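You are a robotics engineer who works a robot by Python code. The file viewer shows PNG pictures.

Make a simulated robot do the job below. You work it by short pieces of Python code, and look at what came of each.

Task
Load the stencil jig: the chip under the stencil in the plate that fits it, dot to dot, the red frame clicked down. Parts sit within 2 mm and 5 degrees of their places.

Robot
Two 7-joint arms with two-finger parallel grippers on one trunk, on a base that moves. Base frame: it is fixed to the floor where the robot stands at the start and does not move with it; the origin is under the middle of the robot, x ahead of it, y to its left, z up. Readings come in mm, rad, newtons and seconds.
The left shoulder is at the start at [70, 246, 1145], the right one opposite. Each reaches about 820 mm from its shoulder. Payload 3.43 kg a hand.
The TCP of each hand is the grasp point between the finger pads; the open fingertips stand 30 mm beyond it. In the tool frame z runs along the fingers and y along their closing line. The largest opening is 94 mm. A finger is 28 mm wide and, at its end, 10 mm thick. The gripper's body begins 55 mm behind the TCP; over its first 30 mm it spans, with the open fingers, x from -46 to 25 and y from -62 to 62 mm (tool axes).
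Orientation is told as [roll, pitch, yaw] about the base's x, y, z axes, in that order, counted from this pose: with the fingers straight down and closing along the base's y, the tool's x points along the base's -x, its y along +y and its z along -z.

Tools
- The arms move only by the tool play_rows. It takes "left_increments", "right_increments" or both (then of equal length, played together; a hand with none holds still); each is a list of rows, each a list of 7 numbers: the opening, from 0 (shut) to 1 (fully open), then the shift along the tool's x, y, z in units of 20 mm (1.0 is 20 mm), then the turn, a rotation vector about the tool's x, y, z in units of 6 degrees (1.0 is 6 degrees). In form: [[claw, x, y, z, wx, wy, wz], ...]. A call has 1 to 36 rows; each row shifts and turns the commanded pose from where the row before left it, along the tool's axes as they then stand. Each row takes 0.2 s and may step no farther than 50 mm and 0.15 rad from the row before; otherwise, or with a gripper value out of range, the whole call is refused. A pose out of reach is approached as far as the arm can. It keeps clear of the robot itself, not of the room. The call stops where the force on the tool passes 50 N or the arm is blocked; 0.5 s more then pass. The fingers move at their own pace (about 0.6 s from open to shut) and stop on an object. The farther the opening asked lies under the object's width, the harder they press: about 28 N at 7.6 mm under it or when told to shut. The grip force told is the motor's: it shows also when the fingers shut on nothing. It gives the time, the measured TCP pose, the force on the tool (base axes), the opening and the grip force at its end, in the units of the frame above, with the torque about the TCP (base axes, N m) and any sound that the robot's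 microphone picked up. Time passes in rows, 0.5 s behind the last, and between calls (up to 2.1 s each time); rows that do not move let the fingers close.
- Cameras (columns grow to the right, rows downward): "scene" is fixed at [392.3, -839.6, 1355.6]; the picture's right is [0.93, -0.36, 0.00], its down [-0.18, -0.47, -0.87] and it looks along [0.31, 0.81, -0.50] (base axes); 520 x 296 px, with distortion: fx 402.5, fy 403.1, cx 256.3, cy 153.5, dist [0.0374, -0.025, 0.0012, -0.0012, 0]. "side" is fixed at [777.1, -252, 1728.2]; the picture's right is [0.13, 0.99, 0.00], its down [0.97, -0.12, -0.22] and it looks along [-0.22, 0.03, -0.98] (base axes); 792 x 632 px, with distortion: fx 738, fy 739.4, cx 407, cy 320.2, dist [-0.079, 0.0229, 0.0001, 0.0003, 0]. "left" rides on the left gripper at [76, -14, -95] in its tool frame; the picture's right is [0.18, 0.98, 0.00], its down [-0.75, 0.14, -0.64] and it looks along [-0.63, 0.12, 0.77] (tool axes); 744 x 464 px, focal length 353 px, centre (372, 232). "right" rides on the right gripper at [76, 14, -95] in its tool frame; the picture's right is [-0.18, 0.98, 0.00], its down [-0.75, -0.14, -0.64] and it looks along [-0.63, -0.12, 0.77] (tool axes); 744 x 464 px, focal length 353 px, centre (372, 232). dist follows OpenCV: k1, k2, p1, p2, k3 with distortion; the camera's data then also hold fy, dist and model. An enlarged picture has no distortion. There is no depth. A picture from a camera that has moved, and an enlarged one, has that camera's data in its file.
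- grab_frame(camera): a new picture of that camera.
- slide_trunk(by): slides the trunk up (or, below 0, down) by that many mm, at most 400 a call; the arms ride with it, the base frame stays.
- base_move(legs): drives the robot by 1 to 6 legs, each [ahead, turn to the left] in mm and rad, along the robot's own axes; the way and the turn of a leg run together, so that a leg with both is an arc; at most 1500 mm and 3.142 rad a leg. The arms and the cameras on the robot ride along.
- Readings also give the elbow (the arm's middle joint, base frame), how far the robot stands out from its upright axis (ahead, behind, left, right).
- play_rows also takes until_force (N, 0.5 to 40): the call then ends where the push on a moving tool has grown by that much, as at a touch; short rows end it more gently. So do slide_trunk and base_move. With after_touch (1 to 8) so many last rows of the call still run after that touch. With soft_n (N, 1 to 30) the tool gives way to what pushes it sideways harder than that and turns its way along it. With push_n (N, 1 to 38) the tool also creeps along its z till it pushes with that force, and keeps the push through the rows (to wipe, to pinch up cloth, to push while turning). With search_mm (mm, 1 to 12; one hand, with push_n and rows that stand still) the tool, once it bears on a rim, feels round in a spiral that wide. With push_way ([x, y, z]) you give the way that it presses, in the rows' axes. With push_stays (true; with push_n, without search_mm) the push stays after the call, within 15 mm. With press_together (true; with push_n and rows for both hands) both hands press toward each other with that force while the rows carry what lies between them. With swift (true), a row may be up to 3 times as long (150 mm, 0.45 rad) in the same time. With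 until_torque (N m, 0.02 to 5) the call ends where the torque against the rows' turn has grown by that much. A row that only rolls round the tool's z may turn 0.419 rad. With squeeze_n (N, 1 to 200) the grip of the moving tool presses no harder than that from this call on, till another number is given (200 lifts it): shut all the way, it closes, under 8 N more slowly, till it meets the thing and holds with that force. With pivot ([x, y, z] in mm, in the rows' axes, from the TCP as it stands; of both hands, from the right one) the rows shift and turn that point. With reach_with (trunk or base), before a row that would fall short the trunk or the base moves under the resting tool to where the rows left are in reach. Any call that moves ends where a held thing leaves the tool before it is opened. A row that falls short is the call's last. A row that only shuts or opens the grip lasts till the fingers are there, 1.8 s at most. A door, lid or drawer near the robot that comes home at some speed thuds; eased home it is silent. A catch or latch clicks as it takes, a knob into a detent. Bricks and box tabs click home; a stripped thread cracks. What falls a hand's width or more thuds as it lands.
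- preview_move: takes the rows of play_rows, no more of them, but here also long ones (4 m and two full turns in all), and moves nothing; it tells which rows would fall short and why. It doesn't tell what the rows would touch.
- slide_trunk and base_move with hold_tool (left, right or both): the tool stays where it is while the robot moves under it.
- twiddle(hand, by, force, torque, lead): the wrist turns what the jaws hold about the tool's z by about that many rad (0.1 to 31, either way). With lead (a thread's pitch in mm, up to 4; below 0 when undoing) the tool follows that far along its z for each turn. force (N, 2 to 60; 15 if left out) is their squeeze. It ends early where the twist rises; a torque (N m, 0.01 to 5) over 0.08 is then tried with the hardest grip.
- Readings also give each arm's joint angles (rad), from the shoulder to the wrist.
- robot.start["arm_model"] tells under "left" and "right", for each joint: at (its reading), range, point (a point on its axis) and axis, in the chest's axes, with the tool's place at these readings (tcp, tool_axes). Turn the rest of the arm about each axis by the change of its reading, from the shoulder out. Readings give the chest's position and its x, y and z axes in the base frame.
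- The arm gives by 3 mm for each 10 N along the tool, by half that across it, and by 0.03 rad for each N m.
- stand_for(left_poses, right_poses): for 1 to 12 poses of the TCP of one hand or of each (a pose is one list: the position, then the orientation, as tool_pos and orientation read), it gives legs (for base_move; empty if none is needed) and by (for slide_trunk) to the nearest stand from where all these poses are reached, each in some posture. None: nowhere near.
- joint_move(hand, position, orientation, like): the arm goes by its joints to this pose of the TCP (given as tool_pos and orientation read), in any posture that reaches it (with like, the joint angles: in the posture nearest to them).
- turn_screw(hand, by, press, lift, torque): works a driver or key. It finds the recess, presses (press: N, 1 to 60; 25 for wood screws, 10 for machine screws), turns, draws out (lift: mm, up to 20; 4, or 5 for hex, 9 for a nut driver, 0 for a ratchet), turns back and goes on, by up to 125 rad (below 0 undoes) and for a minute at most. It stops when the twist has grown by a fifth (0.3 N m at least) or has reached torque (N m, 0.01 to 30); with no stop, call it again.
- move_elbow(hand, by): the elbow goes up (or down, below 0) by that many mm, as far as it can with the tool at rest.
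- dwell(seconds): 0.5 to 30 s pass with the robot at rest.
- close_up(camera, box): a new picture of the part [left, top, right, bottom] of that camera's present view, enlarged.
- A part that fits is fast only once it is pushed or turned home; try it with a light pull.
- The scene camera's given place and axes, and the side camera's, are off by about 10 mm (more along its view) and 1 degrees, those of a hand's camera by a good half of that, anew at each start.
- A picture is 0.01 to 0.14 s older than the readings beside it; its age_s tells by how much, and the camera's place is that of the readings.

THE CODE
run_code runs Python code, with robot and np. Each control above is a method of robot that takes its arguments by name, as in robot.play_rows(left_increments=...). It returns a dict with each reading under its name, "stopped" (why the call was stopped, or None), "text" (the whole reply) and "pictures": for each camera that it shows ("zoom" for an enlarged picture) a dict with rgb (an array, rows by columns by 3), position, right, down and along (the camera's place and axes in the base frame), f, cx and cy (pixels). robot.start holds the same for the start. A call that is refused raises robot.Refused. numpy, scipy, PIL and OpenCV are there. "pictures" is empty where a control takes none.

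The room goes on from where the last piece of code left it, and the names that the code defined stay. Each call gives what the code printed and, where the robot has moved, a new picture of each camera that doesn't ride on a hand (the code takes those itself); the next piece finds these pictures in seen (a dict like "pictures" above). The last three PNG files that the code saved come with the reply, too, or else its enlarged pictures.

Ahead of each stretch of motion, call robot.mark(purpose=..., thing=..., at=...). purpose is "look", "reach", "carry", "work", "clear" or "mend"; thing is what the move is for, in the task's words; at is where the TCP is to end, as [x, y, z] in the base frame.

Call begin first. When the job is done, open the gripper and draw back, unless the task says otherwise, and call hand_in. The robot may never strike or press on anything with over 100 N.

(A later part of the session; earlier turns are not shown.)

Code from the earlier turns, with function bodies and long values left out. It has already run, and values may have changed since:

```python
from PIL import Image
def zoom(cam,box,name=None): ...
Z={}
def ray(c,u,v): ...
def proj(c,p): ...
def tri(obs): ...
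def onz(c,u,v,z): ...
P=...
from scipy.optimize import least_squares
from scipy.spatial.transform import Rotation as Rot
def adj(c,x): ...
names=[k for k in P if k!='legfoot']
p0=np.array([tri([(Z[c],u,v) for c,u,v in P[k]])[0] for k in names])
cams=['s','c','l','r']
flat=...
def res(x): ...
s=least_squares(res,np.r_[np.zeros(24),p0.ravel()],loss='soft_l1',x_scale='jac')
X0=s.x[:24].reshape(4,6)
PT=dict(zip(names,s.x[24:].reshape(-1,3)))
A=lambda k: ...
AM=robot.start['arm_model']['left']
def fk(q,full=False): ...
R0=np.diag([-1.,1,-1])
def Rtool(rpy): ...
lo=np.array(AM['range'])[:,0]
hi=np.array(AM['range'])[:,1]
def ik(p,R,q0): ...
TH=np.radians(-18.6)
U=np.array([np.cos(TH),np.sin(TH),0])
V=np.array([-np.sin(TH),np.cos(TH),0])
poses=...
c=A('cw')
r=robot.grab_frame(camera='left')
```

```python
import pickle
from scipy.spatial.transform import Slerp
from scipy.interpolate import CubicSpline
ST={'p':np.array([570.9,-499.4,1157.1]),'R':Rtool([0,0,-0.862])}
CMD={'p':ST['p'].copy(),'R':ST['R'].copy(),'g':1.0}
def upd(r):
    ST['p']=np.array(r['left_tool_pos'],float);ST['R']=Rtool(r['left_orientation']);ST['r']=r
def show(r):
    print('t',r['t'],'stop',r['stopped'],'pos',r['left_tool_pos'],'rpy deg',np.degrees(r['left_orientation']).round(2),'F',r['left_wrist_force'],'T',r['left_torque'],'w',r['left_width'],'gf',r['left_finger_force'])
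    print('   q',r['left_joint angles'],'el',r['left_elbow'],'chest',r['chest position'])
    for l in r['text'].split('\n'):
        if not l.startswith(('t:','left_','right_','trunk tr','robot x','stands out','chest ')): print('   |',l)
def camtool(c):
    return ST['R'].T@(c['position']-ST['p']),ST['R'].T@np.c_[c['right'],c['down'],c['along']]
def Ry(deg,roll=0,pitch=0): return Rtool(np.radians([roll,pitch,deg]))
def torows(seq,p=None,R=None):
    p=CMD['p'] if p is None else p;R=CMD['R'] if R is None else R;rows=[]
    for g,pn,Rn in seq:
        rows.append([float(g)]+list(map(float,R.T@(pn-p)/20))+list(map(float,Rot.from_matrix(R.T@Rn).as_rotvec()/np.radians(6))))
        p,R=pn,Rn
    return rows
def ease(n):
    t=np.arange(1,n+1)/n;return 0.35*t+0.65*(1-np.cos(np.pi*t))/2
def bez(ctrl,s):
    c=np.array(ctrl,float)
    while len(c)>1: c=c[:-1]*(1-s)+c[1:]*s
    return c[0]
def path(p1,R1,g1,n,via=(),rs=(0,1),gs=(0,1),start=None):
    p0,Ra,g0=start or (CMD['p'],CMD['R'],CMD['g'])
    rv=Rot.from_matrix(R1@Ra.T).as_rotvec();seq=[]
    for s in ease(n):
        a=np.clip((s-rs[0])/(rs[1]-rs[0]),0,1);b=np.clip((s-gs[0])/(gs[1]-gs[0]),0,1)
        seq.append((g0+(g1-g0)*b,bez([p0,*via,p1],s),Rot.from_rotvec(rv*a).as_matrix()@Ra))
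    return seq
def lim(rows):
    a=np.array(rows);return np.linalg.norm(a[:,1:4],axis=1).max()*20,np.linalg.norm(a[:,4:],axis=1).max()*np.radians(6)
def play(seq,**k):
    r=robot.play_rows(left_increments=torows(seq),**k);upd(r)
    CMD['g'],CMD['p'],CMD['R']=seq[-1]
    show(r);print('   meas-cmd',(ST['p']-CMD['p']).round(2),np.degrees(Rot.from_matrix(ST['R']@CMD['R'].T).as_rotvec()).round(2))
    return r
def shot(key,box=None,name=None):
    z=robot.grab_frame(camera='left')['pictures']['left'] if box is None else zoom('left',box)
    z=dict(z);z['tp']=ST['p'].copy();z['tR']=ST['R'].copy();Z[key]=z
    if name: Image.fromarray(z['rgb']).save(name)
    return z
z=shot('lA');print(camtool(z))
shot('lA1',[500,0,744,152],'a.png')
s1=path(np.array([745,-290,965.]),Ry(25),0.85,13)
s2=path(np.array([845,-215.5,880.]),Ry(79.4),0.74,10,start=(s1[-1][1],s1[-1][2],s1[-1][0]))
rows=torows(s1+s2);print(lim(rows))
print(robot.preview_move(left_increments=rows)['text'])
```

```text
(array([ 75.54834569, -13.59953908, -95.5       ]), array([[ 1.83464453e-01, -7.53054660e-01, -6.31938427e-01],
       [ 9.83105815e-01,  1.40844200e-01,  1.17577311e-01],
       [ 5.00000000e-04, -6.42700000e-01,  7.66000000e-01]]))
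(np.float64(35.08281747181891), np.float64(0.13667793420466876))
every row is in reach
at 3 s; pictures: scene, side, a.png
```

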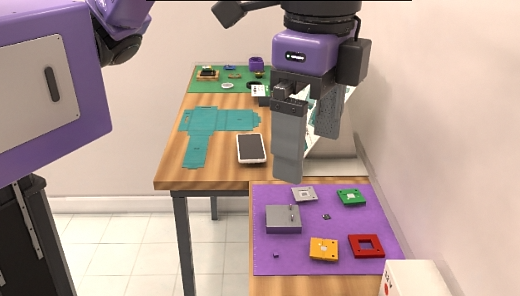

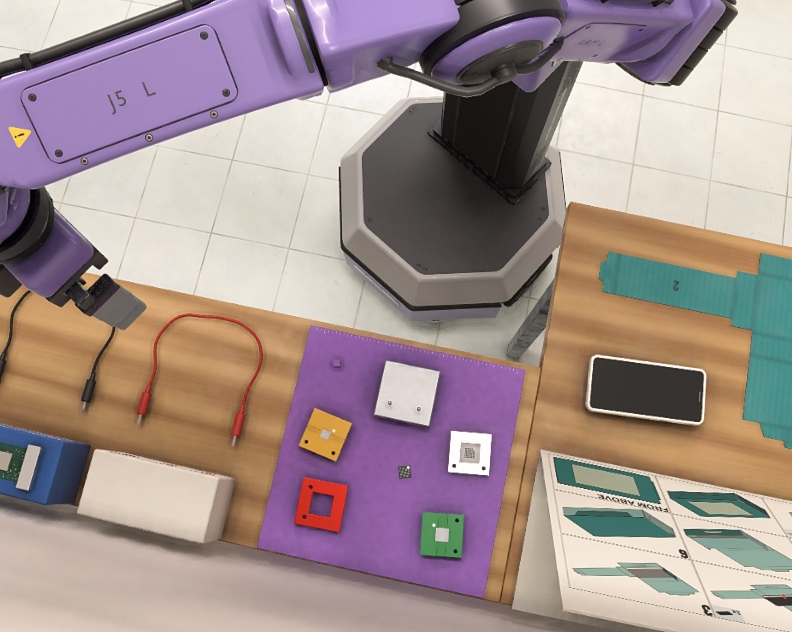

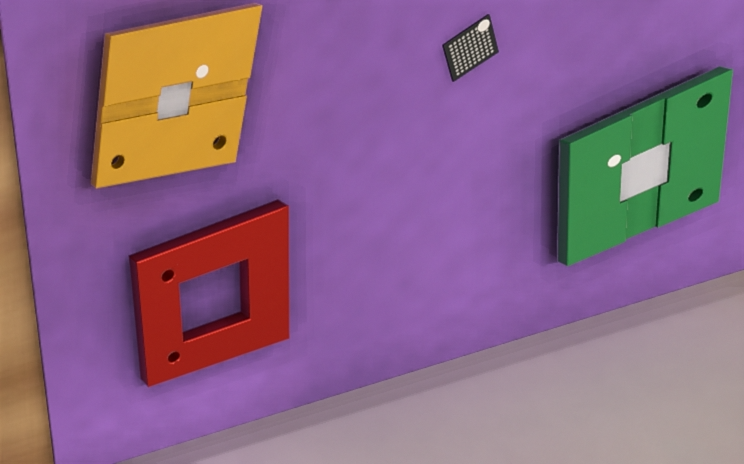

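```python
import cv2
Tc0=np.array([75.5,-14.0,-96.0]);Rc0=camtool(Z['lA'])[1]
def vcam(p,R):
    M=R@Rc0;return dict(position=p+R@Tc0,right=M[:,0],down=M[:,1],along=M[:,2],f=353.1,cx=372,cy=232)
ims=[]
for p,y in [([700,-320,965],15),([715,-300,945],20),([690,-310,940],12),([720,-310,970],25)]:
    c=vcam(np.array(p,float),Ry(y));im=Z['lA']['rgb'].copy()//2
    for g,col in (('Y',(255,255,0)),('B',(255,255,255)),('R',(255,0,0)),('S',(0,255,255)),('G',(0,255,0))):
        q=np.array([proj(c,PT[g+' '+k]) for k in('x-y-','x-y+','x+y+','x+y-')]);cv2.polylines(im,[q.astype(np.int32)],True,col,2)
    cv2.circle(im,tuple(proj(c,PT['chipdot']).astype(int)),5,(255,0,255),-1);ims.append(im)
Image.fromarray(np.vstack([np.hstack(ims[:2]),np.hstack(ims[2:])])).save('a.png')
```

```text
at 3 s; pictures: a.png
```

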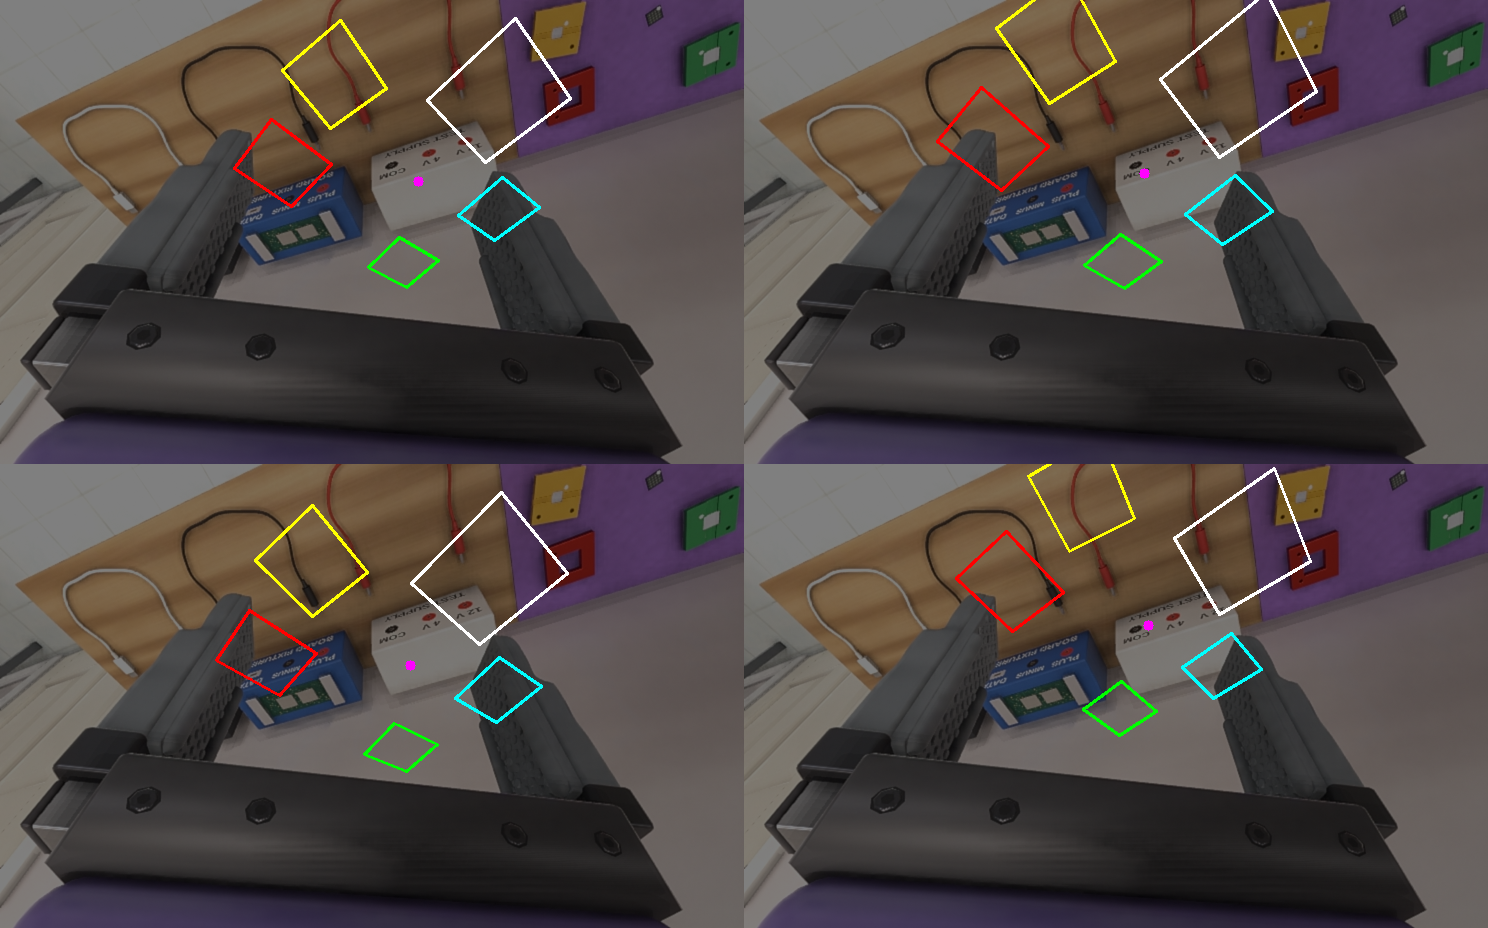

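```python
shot('fL94',[170,115,294,192]);shot('fR94',[450,160,574,237])
robot.mark(purpose='reach',thing='green plate',at=[705,-305,955])
s1=path(np.array([705,-305,955.]),Ry(25),1.0,14);print(lim(torows(s1)))
r=play(s1)
z=shot('lB',name='a.png');print(camtool(z))
```

```text
(np.float64(30.250274327042032), np.float64(0.1263527964590493))
t 6.4 stop None pos [703.2, -303.3, 955.0] rpy deg [-0.23 -0.06 24.92] F [-0.2, -0.5, -0.1] T [-0.03, 0.02, -0.01] w 94.2 gf 0.0
   q [2.505, 0.0, -0.042, 1.717, 0.276, -0.915, 1.48] el [525.1, -115.9, 1360.3] chest [163.5, -75.0, 1145.2]
   | left joints allow a turn about the tool's z of: [5.585, -1.745]
   meas-cmd [-1.8  1.7  0. ] [-0.18 -0.15 -0.08]
(array([ 75.82338027, -16.15733225, -95.21200354]), array([[ 1.82750261e-01, -7.53454992e-01, -6.31582712e-01],
       [ 9.83073087e-01,  1.40293037e-01,  1.17108611e-01],
       [ 3.84973147e-04, -6.42413176e-01,  7.66369664e-01]]))
at 6 s; pictures: scene, side, a.png
```

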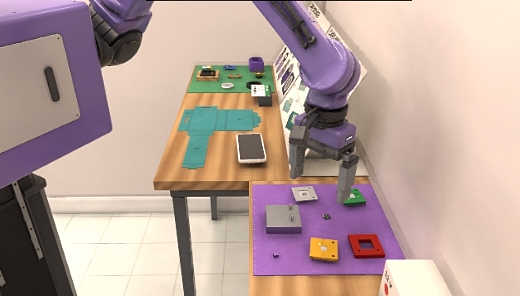

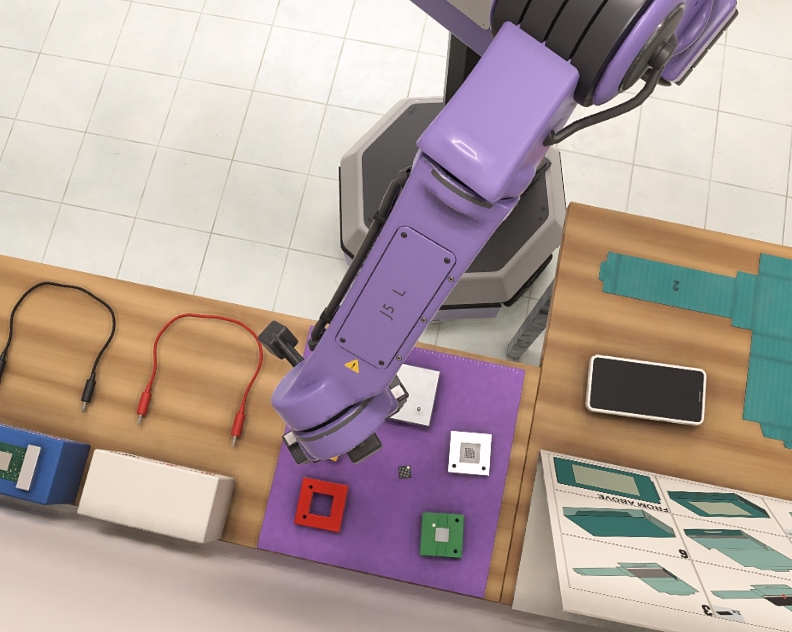

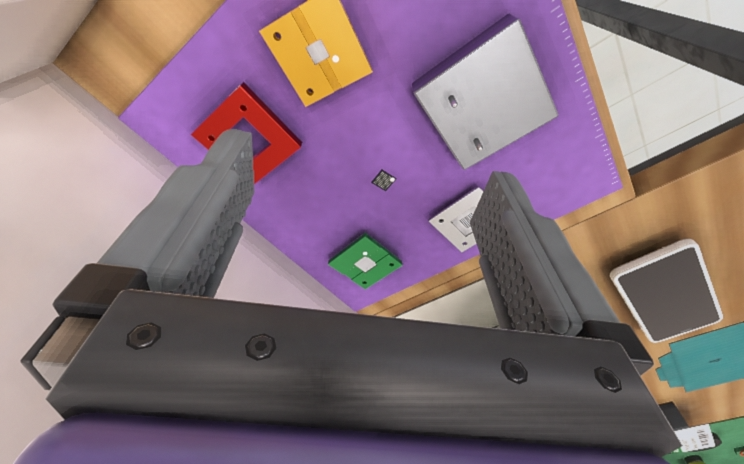

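```python
shot('lB_B',[380,10,630,172],'a.png');shot('lB_G',[305,222,429,299],'b.png');shot('lB_C',[350,160,500,255],'c.png')
shot('lB_Y',[225,0,405,112]);shot('lB_R',[165,78,335,186])
for k in ('lB','lB_B','lB_G'): print(Z[k]['position'],Z[k]['along'],Z[k]['age_s'])
```

```text
[ 641.  -349.6 1050.2] [ 0.5254  0.3699 -0.7662] 0.031
[ 641.  -349.6 1050.2] [ 0.5254  0.3699 -0.7662] 0.031
[ 641.  -349.6 1050.2] [ 0.5254  0.3699 -0.7662] 0.031
at 6 s; pictures: a.png, b.png, c.png
```

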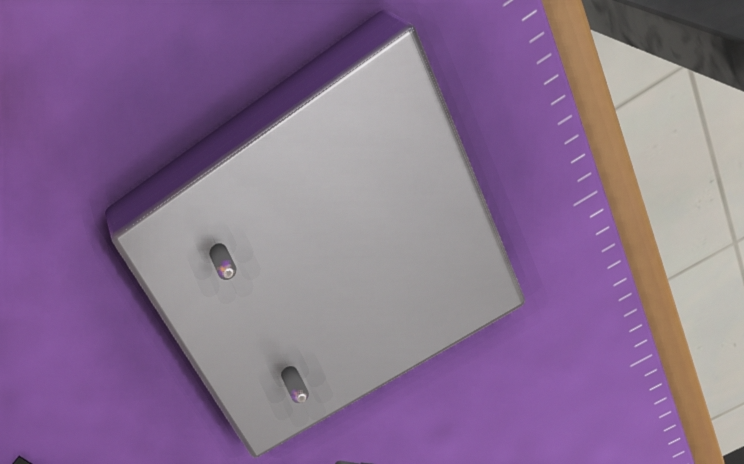

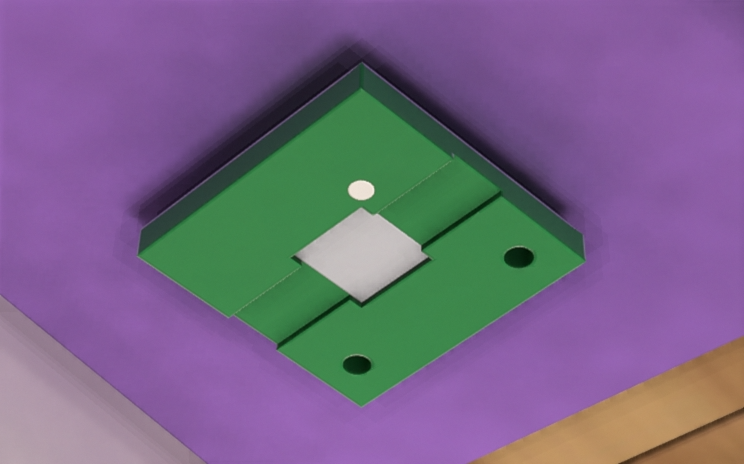

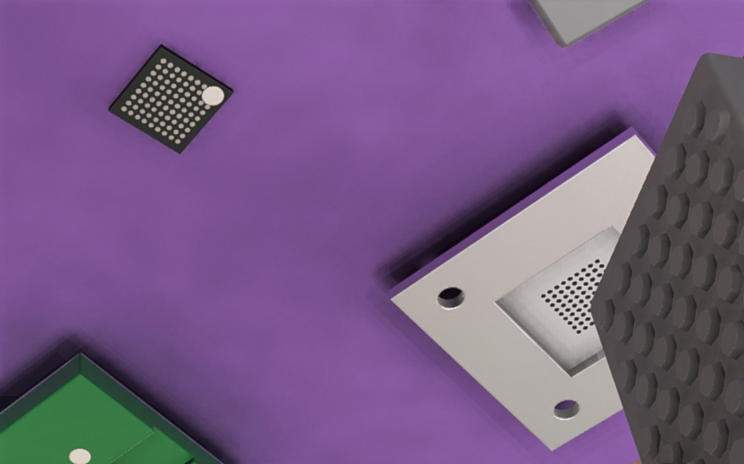

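```python
def add(k,*o): P.setdefault(k,[]).append(o)
for k,uv in {'G x-y-':(362,88),'G x-y+':(585,262),'G x+y-':(138,255),'G x+y+':(361,407),'Gdot':(361,190),'Gh-':(519,257),'Gh+':(357,364),'Gb x-y-':(362,62)}.items(): add(k,'lB_G',*uv)
for k,uv in {'G x-y-':(569,142),'G x-y+':(733,70),'G x+y-':(568,265),'G x+y+':(721,201),'Gdot':(614.5,161),'Gh-':(704.5,100.5),'Gh+':(695.5,195),'Ydot':(202,71.5),'Yh-':(117.5,161.5),'Yh+':(219.5,142.5),'chipdot':(484,25.5),'R x+y-':(148,386),'R x+y+':(289,338),'R x-y+':(289,206),'R x-y-':(136,262)}.items(): add(k,'lA1',*uv)
add('Gh-','s3',460.5,390.5);add('Gh+','s3',451,577);add('Gh-','c2',330,82);add('Gh+','c2',422.5,73.5);add('Gb x-y-','c2',351,165);add('Gb x-y-','lA1',559,138)
for k,uv in {'B x-y-':(413,28),'B x-y+':(523,302),'B x+y-':(116,238),'B x+y+':(255,457),'pin-':(228.5,273),'pin+':(301.5,398)}.items(): add(k,'lB_B',*uv)
for k,uv in {'chipdot':(213,96),'S x+y-':(391,299),'S x-y-':(636,135),'S x+y+':(552,450),'Sh-':(451,297.5),'Sh+':(566.5,409.5),'C x-y-':(162,48),'C x-y+':(233,93),'C x+y+':(180,153),'C x+y-':(109,109)}.items(): add(k,'lB_C',*uv)
for k,uv in {'Sh-':(413.5,273.5),'Sh+':(590,289.5),'C x-y-':(78,279),'C x-y+':(150,270.5),'C x+y+':(158,343),'C x+y-':(86,352)}.items(): add(k,'s2',*uv)
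add('Sh-','c2',168,116);add('Sh+','c2',144,59.5)
def view(k):  # id of the arm's pose for a hand picture
    return tuple(np.round(Z[k]['position'],1))
def adjl(c,m,n):
    M=np.c_[c['right'],c['down'],c['along']];Rt=M@Rc0.T
    d=dict(c);d['position']=c['position']+Rt@m[:3]+n[:3]
    M2=Rot.from_rotvec(n[3:]).as_matrix()@Rt@Rot.from_rotvec(m[3:]).as_matrix()@Rc0
    d['right'],d['down'],d['along']=M2.T;return d
def BA(sp=0.5,sr=0.001):
    global PT,CAL
    names=[k for k in P if k!='legfoot' and len(P[k])>1]
    views=sorted({view(c) for k in names for c,_,_ in P[k] if c[0] in 'lf' })
    p0=np.array([PT[k] if k in PT else tri([(Z[c],u,v) for c,u,v in P[k]])[0] for k in names]);nv=len(views)
    fl=[['Y x-y-','Y x-y+','Y x+y-','Y x+y+','Yh-','Yh+'],['G x-y-','G x-y+','G x+y-','G x+y+','Gh-','Gh+'],flat[1],flat[2],flat[3]+['Sh-','Sh+'],flat[4],['C x-y-','C x-y+','C x+y-','C x+y+']]
    used={c for k in names for c,_,_ in P[k]}
    def cam(c,X,N): return adjl(Z[c],X[2],N[views.index(view(c))]) if c[0] in 'lf' else adj(Z[c],X[cams.index(c[0])])
    def res(x):
        X=x[:24].reshape(4,6);N=x[24:24+6*nv].reshape(-1,6);pts=x[24+6*nv:].reshape(-1,3);r=[]
        C={c:cam(c,X,N) for c in used}
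        for i,k in enumerate(names):
            for c,u,v in P[k]: r+=list((proj(C[c],pts[i])-[u,v])/(0.7 if ('dot' in k or 'h' in k[:2]) else 1.5))
        for j,c in enumerate(cams):
            s=(7,0.011) if c in 'sc' else (3.5,0.006);r+=list(X[j,:3]/s[0])+list(X[j,3:]/s[1])
        r+=list((N[:,:3]/sp).ravel())+list((N[:,3:]/sr).ravel())
        for g in fl:
            z=np.array([pts[names.index(k),2] for k in g if k in names]);r+=list((z-z.mean())/0.1)
        return np.array(r)
    s=least_squares(res,np.r_[X0[:2].ravel(),np.zeros(6),X0[3],np.zeros(6*nv),p0.ravel()],loss='soft_l1',x_scale='jac',max_nfev=40)
    X=s.x[:24].reshape(4,6);N=s.x[24:24+6*nv].reshape(-1,6);PT=dict(zip(names,s.x[24+6*nv:].reshape(-1,3)));CAL=dict(X=X,N=N,views=views)
    sd=np.sqrt(np.diag(np.linalg.inv(s.jac.T@s.jac)))
    print('rms',np.sqrt(np.mean(s.fun**2)));print(np.c_[X[:,:3],np.degrees(X[:,3:])].round(2));print('mount sd',sd[12:15].round(2),np.degrees(sd[15:18]).round(2));print(np.c_[N[:,:3],np.degrees(N[:,3:])].round(2))
    return sd[24+6*nv:].reshape(-1,3),names
def sq(g):
    c=np.array([PT[g+' '+k] for k in('x-y-','x+y-','x+y+','x-y+')]);e=(c[1]-c[0]+c[2]-c[3])/2;f=(c[3]-c[0]+c[2]-c[1])/2
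    return c.mean(0),np.degrees(np.arctan2(e[1]-f[0],e[0]+f[1])),np.linalg.norm(e),np.linalg.norm(f)
sd,nm=BA()
for g in 'YGBRSC': print(g,*[np.round(a,2) for a in sq(g)])
for k in ('Gb x-y-','Gh-','Gh+','Gdot','pin-','pin+','Sh-','Sh+','chipdot','matFL'): print(k,PT[k].round(2),sd[nm.index(k)].round(2))
```

```text
rms 0.6178985695382275
[[ 6.000e-01 -9.200e-01 -2.530e+00 -1.000e-02  1.000e-02  3.000e-01]
 [ 6.600e-01  9.270e+00 -1.232e+01 -4.200e-01 -1.700e-01  1.050e+00]
 [-8.000e-02  1.480e+00  1.100e+00  7.000e-02  2.000e-02  7.300e-01]
 [-8.070e+00 -4.540e+00  7.240e+00 -1.400e-01  2.800e-01 -3.500e-01]]
mount sd [1.03 1.17 3.24] [0.1  0.14 0.13]
[[-0.07 -0.    0.05 -0.    0.   -0.01]
 [ 0.05  0.04 -0.05 -0.    0.   -0.03]
 [ 0.08 -0.01 -0.02  0.   -0.    0.03]]
Y [ 704.98 -345.31  812.78] -29.1 49.87 50.15
G [ 840.82 -218.64  812.88] -11.01 49.91 49.94
B [ 667.3  -239.29  819.12] -18.8 68.74 68.73
R [ 788.36 -359.18  808.23] -17.39 55.99 56.18
S [ 748.91 -171.92  809.31] -12.01 50.01 50.0
C [ 761.78 -254.06  800.7 ] -0.74 14.7 14.87
Gb x-y- [ 812.06 -238.16  806.15] [1.53 1.45 3.7 ]
Gh- [ 826.28 -198.56  812.9 ] [1.15 1.3  3.42]
Gh+ [ 861.74 -205.41  812.88] [1.21 1.34 3.43]
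Gdot [ 828.51 -227.07  812.97] [1.15 1.28 3.42]
pin- [ 677.52 -262.21  832.77] [0.93 1.07 3.4 ]
pin+ [ 689.31 -228.07  832.85] [0.95 1.11 3.4 ]
Sh- [ 761.8  -193.16  809.31] [1.04 1.21 3.41]
Sh+ [ 769.37 -157.76  809.32] [1.07 1.25 3.41]
chipdot [ 756.73 -249.04  801.07] [1.03 1.16 3.42]
matFL [653.33 -87.66 799.23] [1.28 1.28 3.7 ]
at 6 s; pictures: none, as the robot has not moved
```

```python
Tc0=np.array([75.9,-14.2,-95.3]);a=np.radians(10.59);b=np.radians(40)
_r=np.array([np.sin(a),np.cos(a),0]);_a=np.array([-np.sin(b)*np.cos(a),np.sin(b)*np.sin(a),np.cos(b)]);Rc0=np.c_[_r,np.cross(_a,_r),_a]
def tcp_of(c):
    M=np.c_[c['right'],c['down'],c['along']];u,_,vt=np.linalg.svd(M@Rc0.T);R=u@vt
    return c['position']-R@Tc0,R
def rpy(R): return Rot.from_matrix(R@R0).as_euler('xyz',degrees=True)
def where(key=None):
    z=shot(key or 'tmp');p,R=tcp_of(z);ST['pc'],ST['Rc']=p,R
    print('   cam-TCP',p.round(2),rpy(R).round(2),' minus cmd',(p-CMD['p']).round(2),np.degrees(Rot.from_matrix(R@CMD['R'].T).as_rotvec()).round(2));return p,R
for k in ('l0','lA','lB'): p,R=tcp_of(Z[k]);print(k,p.round(2),rpy(R).round(2))
robot.mark(purpose='reach',thing='green plate',at=[841,-219,868])
s=path(np.array([841.5,-219.0,868.]),Ry(79.0),0.74,11,via=[np.array([825,-230,925.])],rs=(0,0.95));print(lim(torows(s)))
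r=play(s);where('lC');Image.fromarray(Z['lC']['rgb']).save('a.png')
```

```text
l0 [ 585.57   33.31 1157.4 ] [-0.03  0.07  0.05]
lA [ 571.54 -499.33 1157.3 ] [-3.000e-02 -0.000e+00 -4.941e+01]
lB [ 704.12 -305.17  954.88] [-0.26 -0.03 24.86]
(np.float64(25.36574977549212), np.float64(0.12333842495403045))
t 9.4 stop None pos [839.9, -219.3, 868.1] rpy deg [-0.23  0.17 78.9 ] F [-0.7, 0.3, -0.4] T [0.0, -0.01, 0.01] w 69.1 gf 0.1
   q [2.159, 0.175, -0.318, 1.401, 0.485, -0.894, 1.972] el [605.7, -119.8, 1279.6] chest [163.5, -75.0, 1145.2]
   | left joints allow a turn about the tool's z of: [5.934, -1.222]
   meas-cmd [-1.6 -0.3  0.1] [-0.21 -0.19 -0.1 ]
   cam-TCP [ 840.18 -219.04  868.68] [-0.27  0.35 78.92]  minus cmd [-1.32 -0.04  0.68] [-0.39 -0.2  -0.07]
at 9 s; pictures: scene, side, a.png
```

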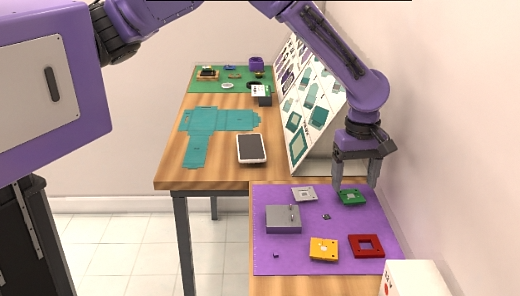

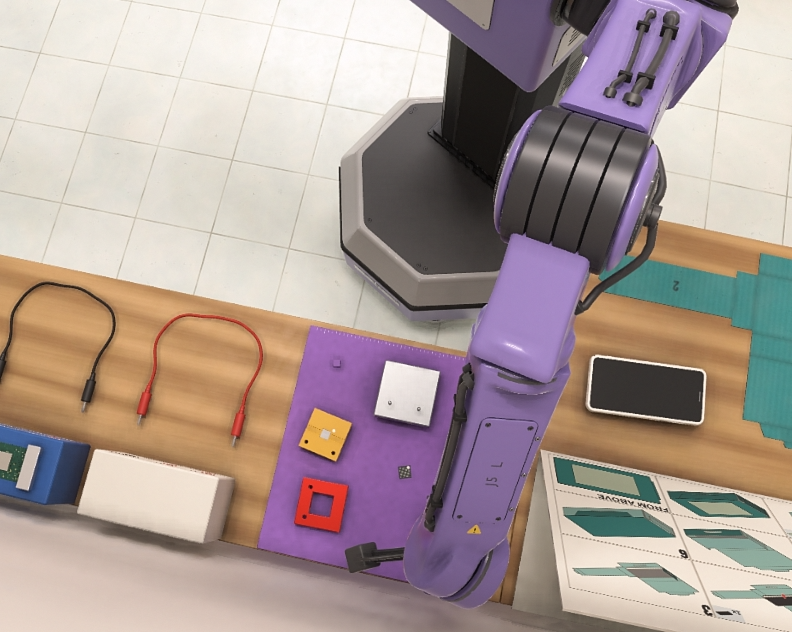

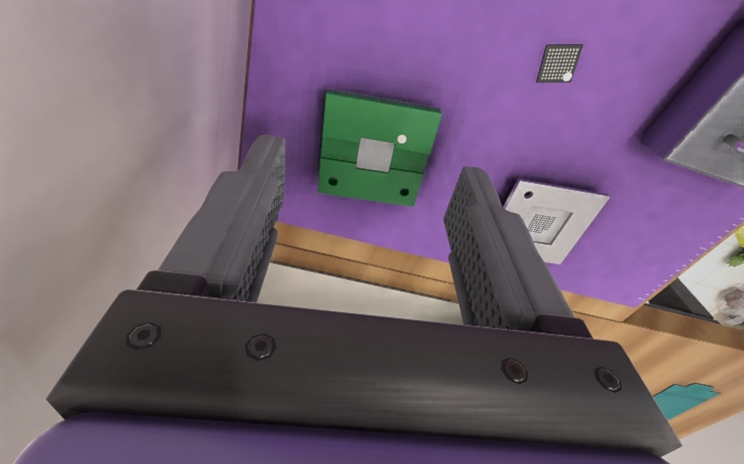

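```python
shot('lC_G',[275,85,485,216],'a.png');shot('lC_C',[498,25,622,102],'b.png');shot('lC_S',[480,170,640,270],'c.png')
shot('fL69',[205,120,329,197]);shot('fR69',[415,155,539,232])
```

```text
at 9 s; pictures: a.png, b.png, c.png
```

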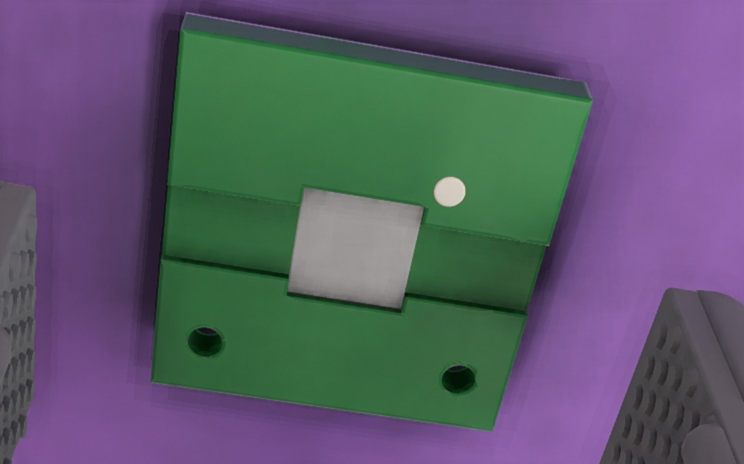

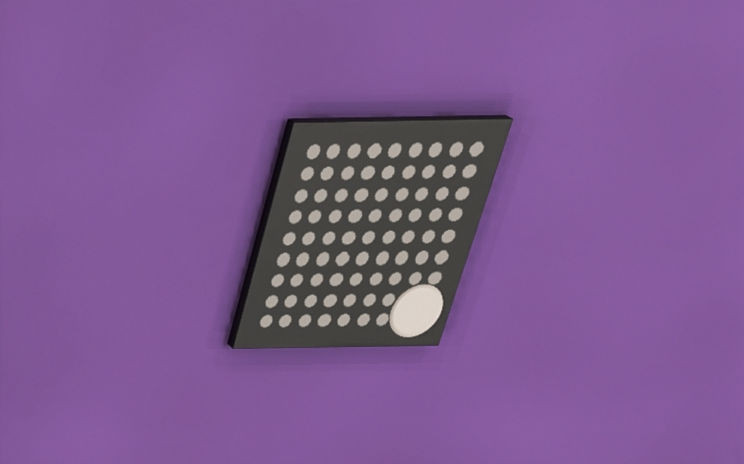

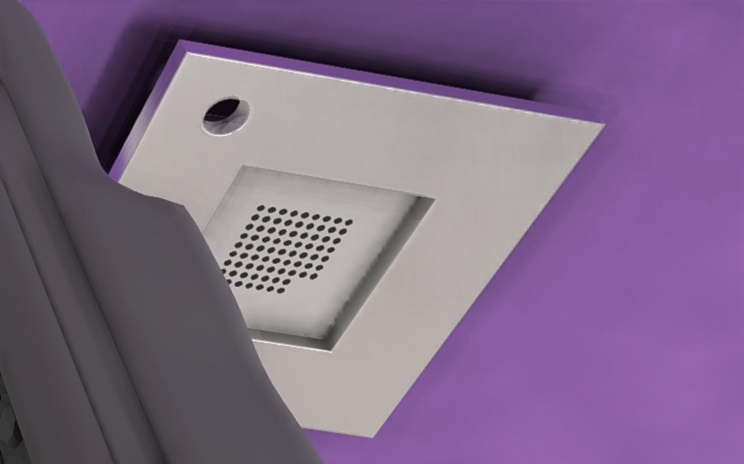

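```python
shot('fL69b',[195,125,345,219]);shot('fR69b',[405,158,555,252])
Image.fromarray(np.vstack([np.hstack([Z['fL94']['rgb'],Z['fR94']['rgb']]),np.hstack([Z['fL69']['rgb'],Z['fR69']['rgb']])])).save('a.png')
Image.fromarray(np.hstack([Z['fL69b']['rgb'],Z['fR69b']['rgb']])).save('b.png')
```

```text
at 9 s; pictures: a.png, b.png
```

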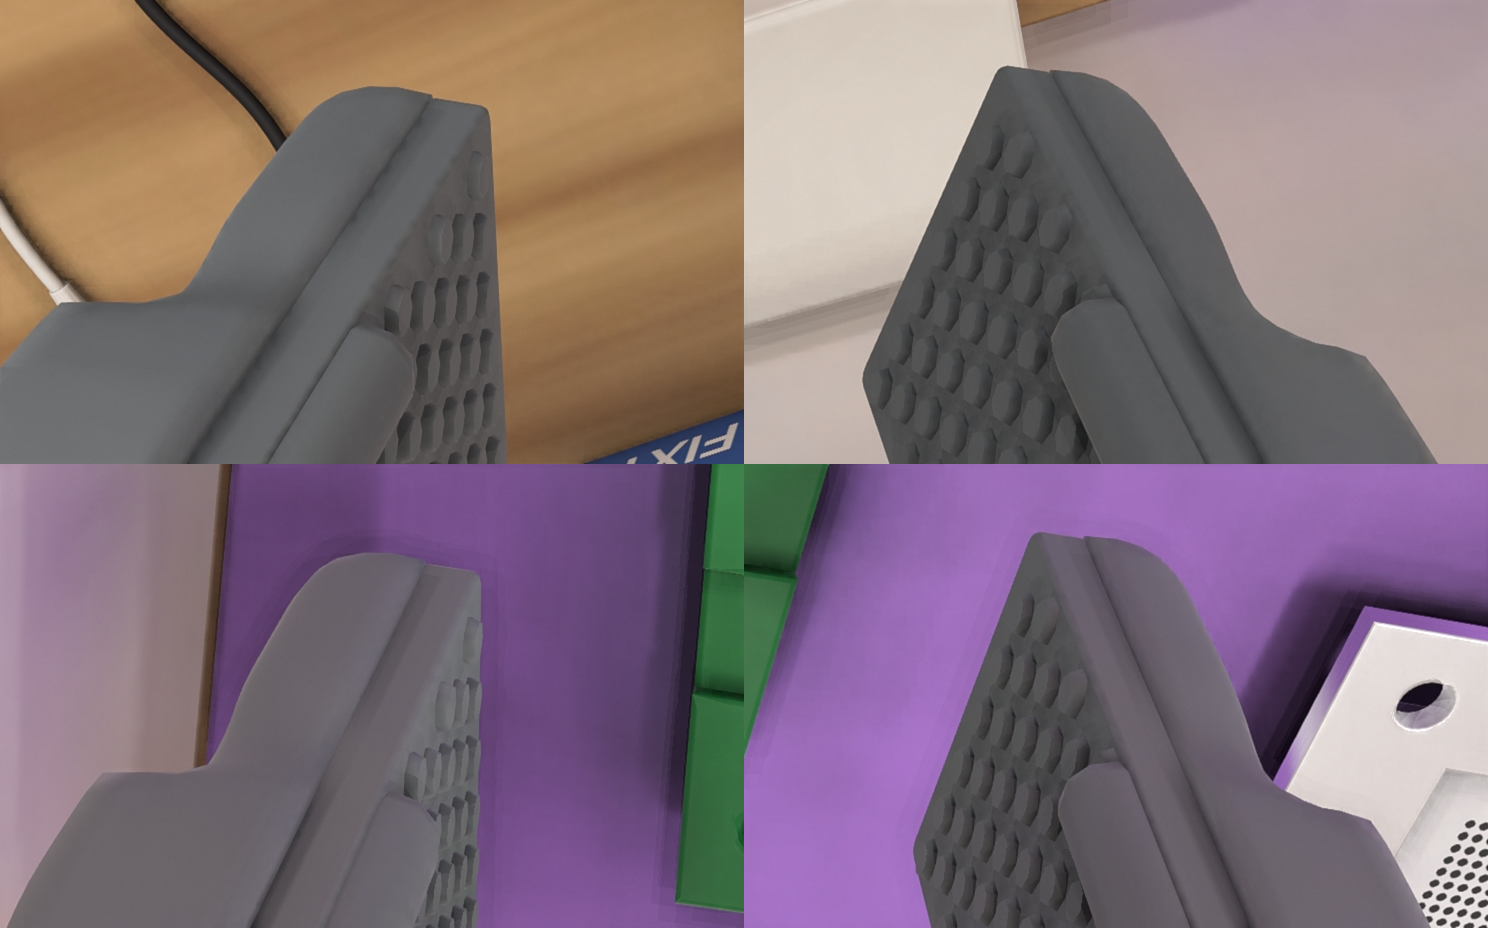

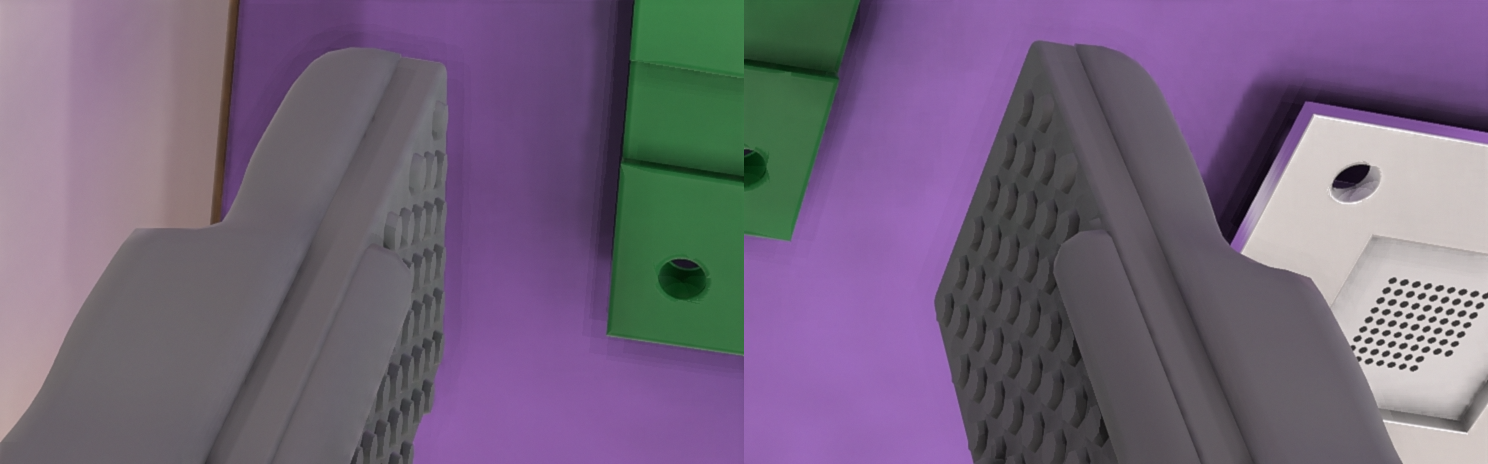

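```python
for k,uv in {'G x-y-':(592,99),'G x-y+':(493,431),'G x+y-':(181,29),'G x+y+':(151,382),'Gdot':(450,191.5),'Gh-':(459,379),'Gh+':(206,342),'Gb x-y-':(586,81)}.items(): add(k,'lC_G',*uv)
for k,uv in {'chipdot':(417.5,311),'C x-y-':(513,118),'C x-y+':(440,346),'C x+y+':(233,349),'C x+y-':(293,122)}.items(): add(k,'lC_C',*uv)
for k,uv in {'S x+y-':(187,52),'S x-y-':(605,124),'S x-y+':(372,438),'Sh-':(226,116)}.items(): add(k,'lC_S',*uv)
sd,nm=BA(0.3,0.0007)
for g in 'YGBRSC': print(g,*[np.round(a,2) for a in sq(g)])
def tcam(k,m=None):
    m=CAL['X'][2] if m is None else m;c=dict(Z[k]);M=Rot.from_rotvec(m[3:]).as_matrix()@Rc0
    c['position']=Tc0+m[:3];c['right'],c['down'],c['along']=M.T;return c
def ony(c,u,v,y):
    o,d=ray(c,u,v);return o+d*(y-o[1])/d[1]
def sh(c,dy):
    c=dict(c);c['position']=c['position']+[0,dy,0];return c
d=(94.1-69.3)/2
print('notch L',tri([(tcam('fL94'),432,94),(sh(tcam('fL69'),-d),425,99)]))
print('notch R',tri([(tcam('fR94'),306,71),(sh(tcam('fR69'),d),340,72)]))
for k,u,v,y in [('fL94',488,108,-47),('fR94',259,66,47),('fL69',480,107,-34.6),('fR69',292,69,34.6),('fR94',119,376,47),('fR94',190,215,47),('fR69',170,385,34.6),('fR69',230,224,34.6)]: print(k,ony(tcam(k),u,v,y).round(2))
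```

```text
rms 0.6265478433939948
[[ -0.33  -0.53  -3.79  -0.06   0.06   0.28]
 [ -0.3   11.34 -12.25  -0.47  -0.21   1.04]
 [  1.46   1.31   0.84   0.1   -0.04   0.76]
 [ -8.55  -4.44   7.43  -0.17   0.25  -0.33]]
mount sd [0.62 0.7  3.21] [0.07 0.09 0.08]
[[-0.04 -0.09  0.   -0.01  0.01 -0.01]
 [ 0.02 -0.08 -0.03 -0.01 -0.   -0.02]
 [-0.11  0.73  0.07  0.02  0.01  0.05]
 [ 0.16 -0.11 -0.06 -0.01 -0.   -0.01]]
Y [ 703.46 -345.37  814.35] -29.11 49.73 50.02
G [ 838.96 -219.12  814.34] -10.92 49.8 49.81
B [ 665.93 -239.62  820.45] -18.8 68.53 68.54
R [ 786.59 -359.2   809.88] -17.4 55.83 56.01
S [ 747.31 -172.5   810.7 ] -11.99 49.84 49.89
C [ 760.08 -254.39  802.38] -0.17 14.9 14.94
notch L (array([ 14.33853208, -51.22803341,  30.09490447]), [0.1, 0.1])
notch R (array([14.37700937, 50.56370177, 30.30060877]), [0.0, 0.0])
fL94 [ 15.61 -47.    27.1 ]
fR94 [14.49 47.   29.65]
fL69 [ 16.64 -34.6   25.47]
fR69 [14.53 34.6  29.42]
fR94 [-12.42  47.    29.76]
fR94 [ 2.16 47.   29.95]
fR69 [-12.37  34.6   29.52]
fR69 [ 1.85 34.6  29.85]
at 9 s; pictures: none, as the robot has not moved
```

```python
robot.mark(purpose='reach',thing='green plate',at=[838.7,-219.1,839.3])
Rk=Rot.from_rotvec(np.radians([0.3,0.17,0.05])).as_matrix()
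p1=CMD['p']+np.array([-1.5,-0.1,-29.3])
s=path(p1,Rk@Ry(79.08),0.64,6)
s+=[(0.64,p1,s[-1][2]),(0.0,p1,s[-1][2])]
r=play(s);where('lD');shot('lD_G',[255,95,505,251],'a.png');zoom('scene',[310,172,396,221],'b.png')
```

```text
t 12.0 stop None pos [839.0, -218.6, 838.2] rpy deg [ 0.17 -0.4  78.95] F [0.8, -0.9, 0.4] T [0.0, 0.03, -0.01] w 49.5 gf 28.2
   q [2.079, 0.18, -0.304, 1.363, 0.485, -0.86, 1.967] el [612.7, -125.5, 1258.2] chest [163.6, -75.0, 1145.2]
   | left joints allow a turn about the tool's z of: [5.934, -1.222]
   meas-cmd [-1.   0.5 -0.5] [ 0.13 -0.08 -0.18]
   cam-TCP [ 839.2  -219.09  838.17] [ 0.15 -0.4  78.95]  minus cmd [-0.8   0.01 -0.53] [ 0.12 -0.1  -0.18]
at 12 s; pictures: scene, side, a.png, b.png
```

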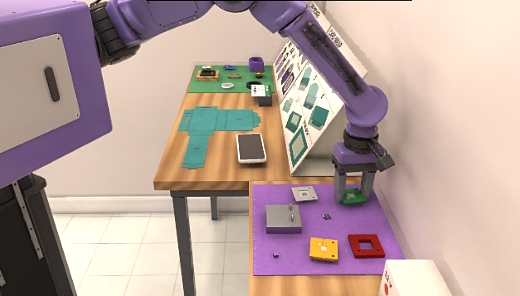

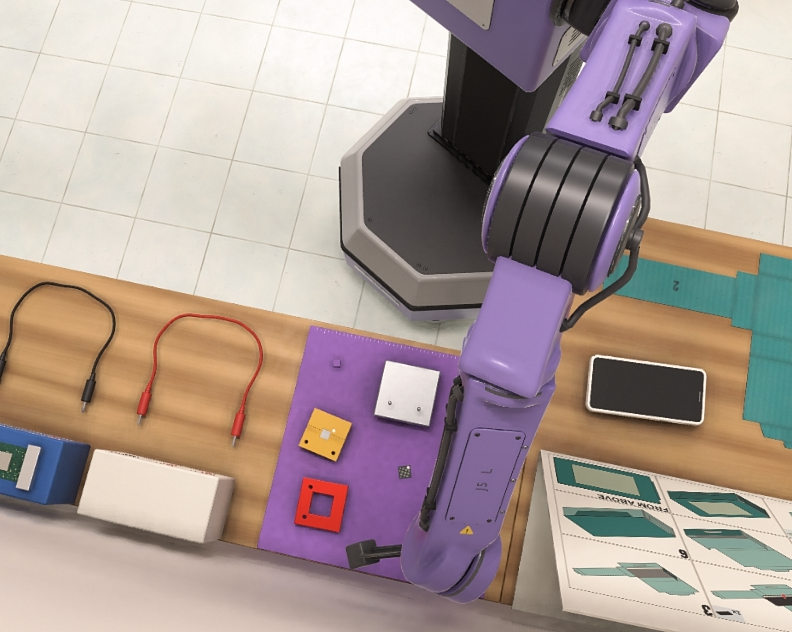

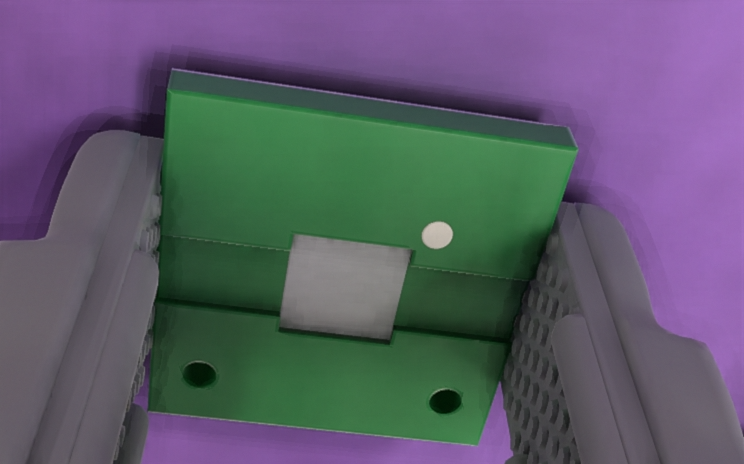

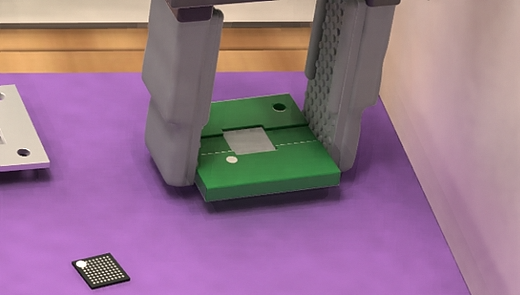

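```python
from scipy.ndimage import map_coordinates,gaussian_filter
MOUNT=CAL['X'][2].copy()
def wcam(k): return adjl(Z[k],MOUNT,np.zeros(6))
def projN(c,Pw):
    q=np.asarray(Pw)-c['position'];d=q@c['along'];return np.c_[c['cx']+c['f']*(q@c['right'])/d,c['cy']+c['f']*(q@c['down'])/d]
def seg(a,b,n=20,m=0.08):
    a=np.array(a,float);b=np.array(b,float);t=np.linspace(m,1-m,n)[:,None];return a+(b-a)*t,np.tile((b-a)/np.linalg.norm(b-a),(n,1))
def circ(c,r,n=24,a0=0,a1=360):
    t=np.radians(np.linspace(a0,a1,n,endpoint=(a1-a0<360)));return np.array(c,float)+r*np.c_[np.cos(t),np.sin(t),0*t],np.c_[-np.sin(t),np.cos(t),0*t]
def place(parts,x):
    R=Rot.from_euler('xyz',x[3:6],degrees=True).as_matrix();p=np.vstack([a for a,b in parts]);t=np.vstack([b for a,b in parts]);return p@R.T+x[:3],t@R.T
def snap(k,c,p,t,rad):
    im=gaussian_filter(Z[k]['rgb'].astype(float),(0.8,0.8,0));uv=projN(c,p);tt=projN(c,p+0.05*t)-uv;tt/=np.linalg.norm(tt,axis=1)[:,None];n=np.c_[-tt[:,1],tt[:,0]]
    s=np.arange(-rad-1,rad+1.01,0.25);prof=0
    for o in(-1.5,0,1.5):
        q=uv[:,None]+n[:,None]*s[None,:,None]+o*tt[:,None]
        prof=prof+np.stack([map_coordinates(im[...,ch],[q[...,1]-0.5,q[...,0]-0.5],order=1,mode='nearest') for ch in range(3)],-1)/3
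    g=np.linalg.norm(prof[:,8:]-prof[:,:-8],axis=2);ss=s[4:-4];i=g.argmax(1);w=(g.max(1)>6)&(i>0)&(i<len(ss)-1)
    H,W=im.shape[:2];w&=(uv[:,0]>3)&(uv[:,0]<W-3)&(uv[:,1]>3)&(uv[:,1]<H-3)
    return uv+n*ss[i][:,None],n,w
def efit(views,x0,free,rads=(8,4,3),name=None,prior=None):
    # views: list of (key,cam,model(x)->parts); x[:6]=pose
    x=np.array(x0,float);free=list(free)
    for rad in rads:
        ob=[snap(k,c,*place(m(x),x),rad) for k,c,m in views]
        def f(y):
            xx=x.copy();xx[free]=y
            r=[(((projN(c,place(m(xx),xx)[0])-e)*n).sum(1))[w] for (k,c,m),(e,n,w) in zip(views,ob)]
            if prior: r.append(prior(xx))
            return np.concatenate(r)
        s=least_squares(f,x[free],loss='cauchy',f_scale=0.8);x[free]=s.x
    if name:
        ims=[]
        for (k,c,m),(e,n,w) in zip(views,ob):
            im=cv2.resize(Z[k]['rgb'],None,fx=2,fy=2,interpolation=cv2.INTER_CUBIC) if len(views)==1 else Z[k]['rgb'].copy();sc=2 if len(views)==1 else 1
            for q,ww in zip(projN(c,place(m(x),x)[0]),w): cv2.circle(im,(int(q[0]*sc),int(q[1]*sc)),1,(255,255,0) if ww else (255,0,0),-1)
            ims.append(im)
        H=max(i.shape[0] for i in ims);Image.fromarray(np.hstack([np.pad(i,((0,H-i.shape[0]),(0,0),(0,0))) for i in ims])).save(name)
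    print('   fit',x.round(2),'med|res| px',np.median(np.abs(s.fun)).round(2),'n',len(s.fun));return x
# plate frame: holes toward +x, dot at (-x,+y); x[6:]: half size, hole x, hole y, hole r, dot x, dot y, dot r, pocket half
def mG(edges='nflr',pk='',thick=None):
    def m(x):
        h,hx,hy,hr,dx,dy,dr,pk_=x[6:14];o=[circ([hx,hy,0],hr),circ([hx,-hy,0],hr),circ([dx,dy,0.1],dr)]
        if 'n' in edges:o.append(seg([-h,-h,0],[-h,h,0]))
        if 'f' in edges:o.append(seg([h,-h,0],[h,h,0]))
        if 'l' in edges:o+=[seg([-h,h,0],[-6,h,0],8),seg([6,h,0],[h,h,0],8)]
        if 'r' in edges:o+=[seg([-h,-h,0],[-6,-h,0],8),seg([6,-h,0],[h,-h,0],8)]
        if 'n' in pk:o.append(seg([-pk_,-pk_,0],[-pk_,pk_,0],12))
        if 'f' in pk:o.append(seg([pk_,-pk_,0],[pk_,pk_,0],12))
        return o
    return m
g0=[838.96,-219.12,814.34,0,0,79.08,25,17,18,2.5,-10.4,10.5,2,8.1]
xg=efit([('lC_G',wcam('lC_G'),mG('flr','n')),('s3',adj(Z['s3'],CAL['X'][0]),mG('nflr','nf'))],g0,[0,1,2,5,6,7,8,9,10,11,12,13],name='a.png')
xg1=efit([('lC_G',wcam('lC_G'),mG('flr','n'))],xg,[0,1,2,5])
xg2=efit([('lD_G',wcam('lD_G'),mG('f','n'))],xg,[0,1,2,5],name='b.png')
p,R=tcp_of(Z['lD']);print(R.T@(xg2[:3]-p),xg2[5]-rpy(R)[2])
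```

```text
fit [ 838.82 -219.13  814.61    0.      0.     79.04   24.95   17.06   17.97
    2.33  -10.45   10.49    1.99    7.84] med|res| px 0.28 n 304
   fit [ 838.77 -219.13  814.6     0.      0.     79.07   24.95   17.06   17.97
    2.33  -10.45   10.49    1.99    7.84] med|res| px 0.24 n 136
   fit [ 839.5  -218.87  815.01    0.      0.     79.89   24.95   17.06   17.97
    2.33  -10.45   10.49    1.99    7.84] med|res| px 0.76 n 104
[-0.1111869  -0.31428103 23.15883731] 0.9437691596733657
at 12 s; pictures: a.png, b.png
```

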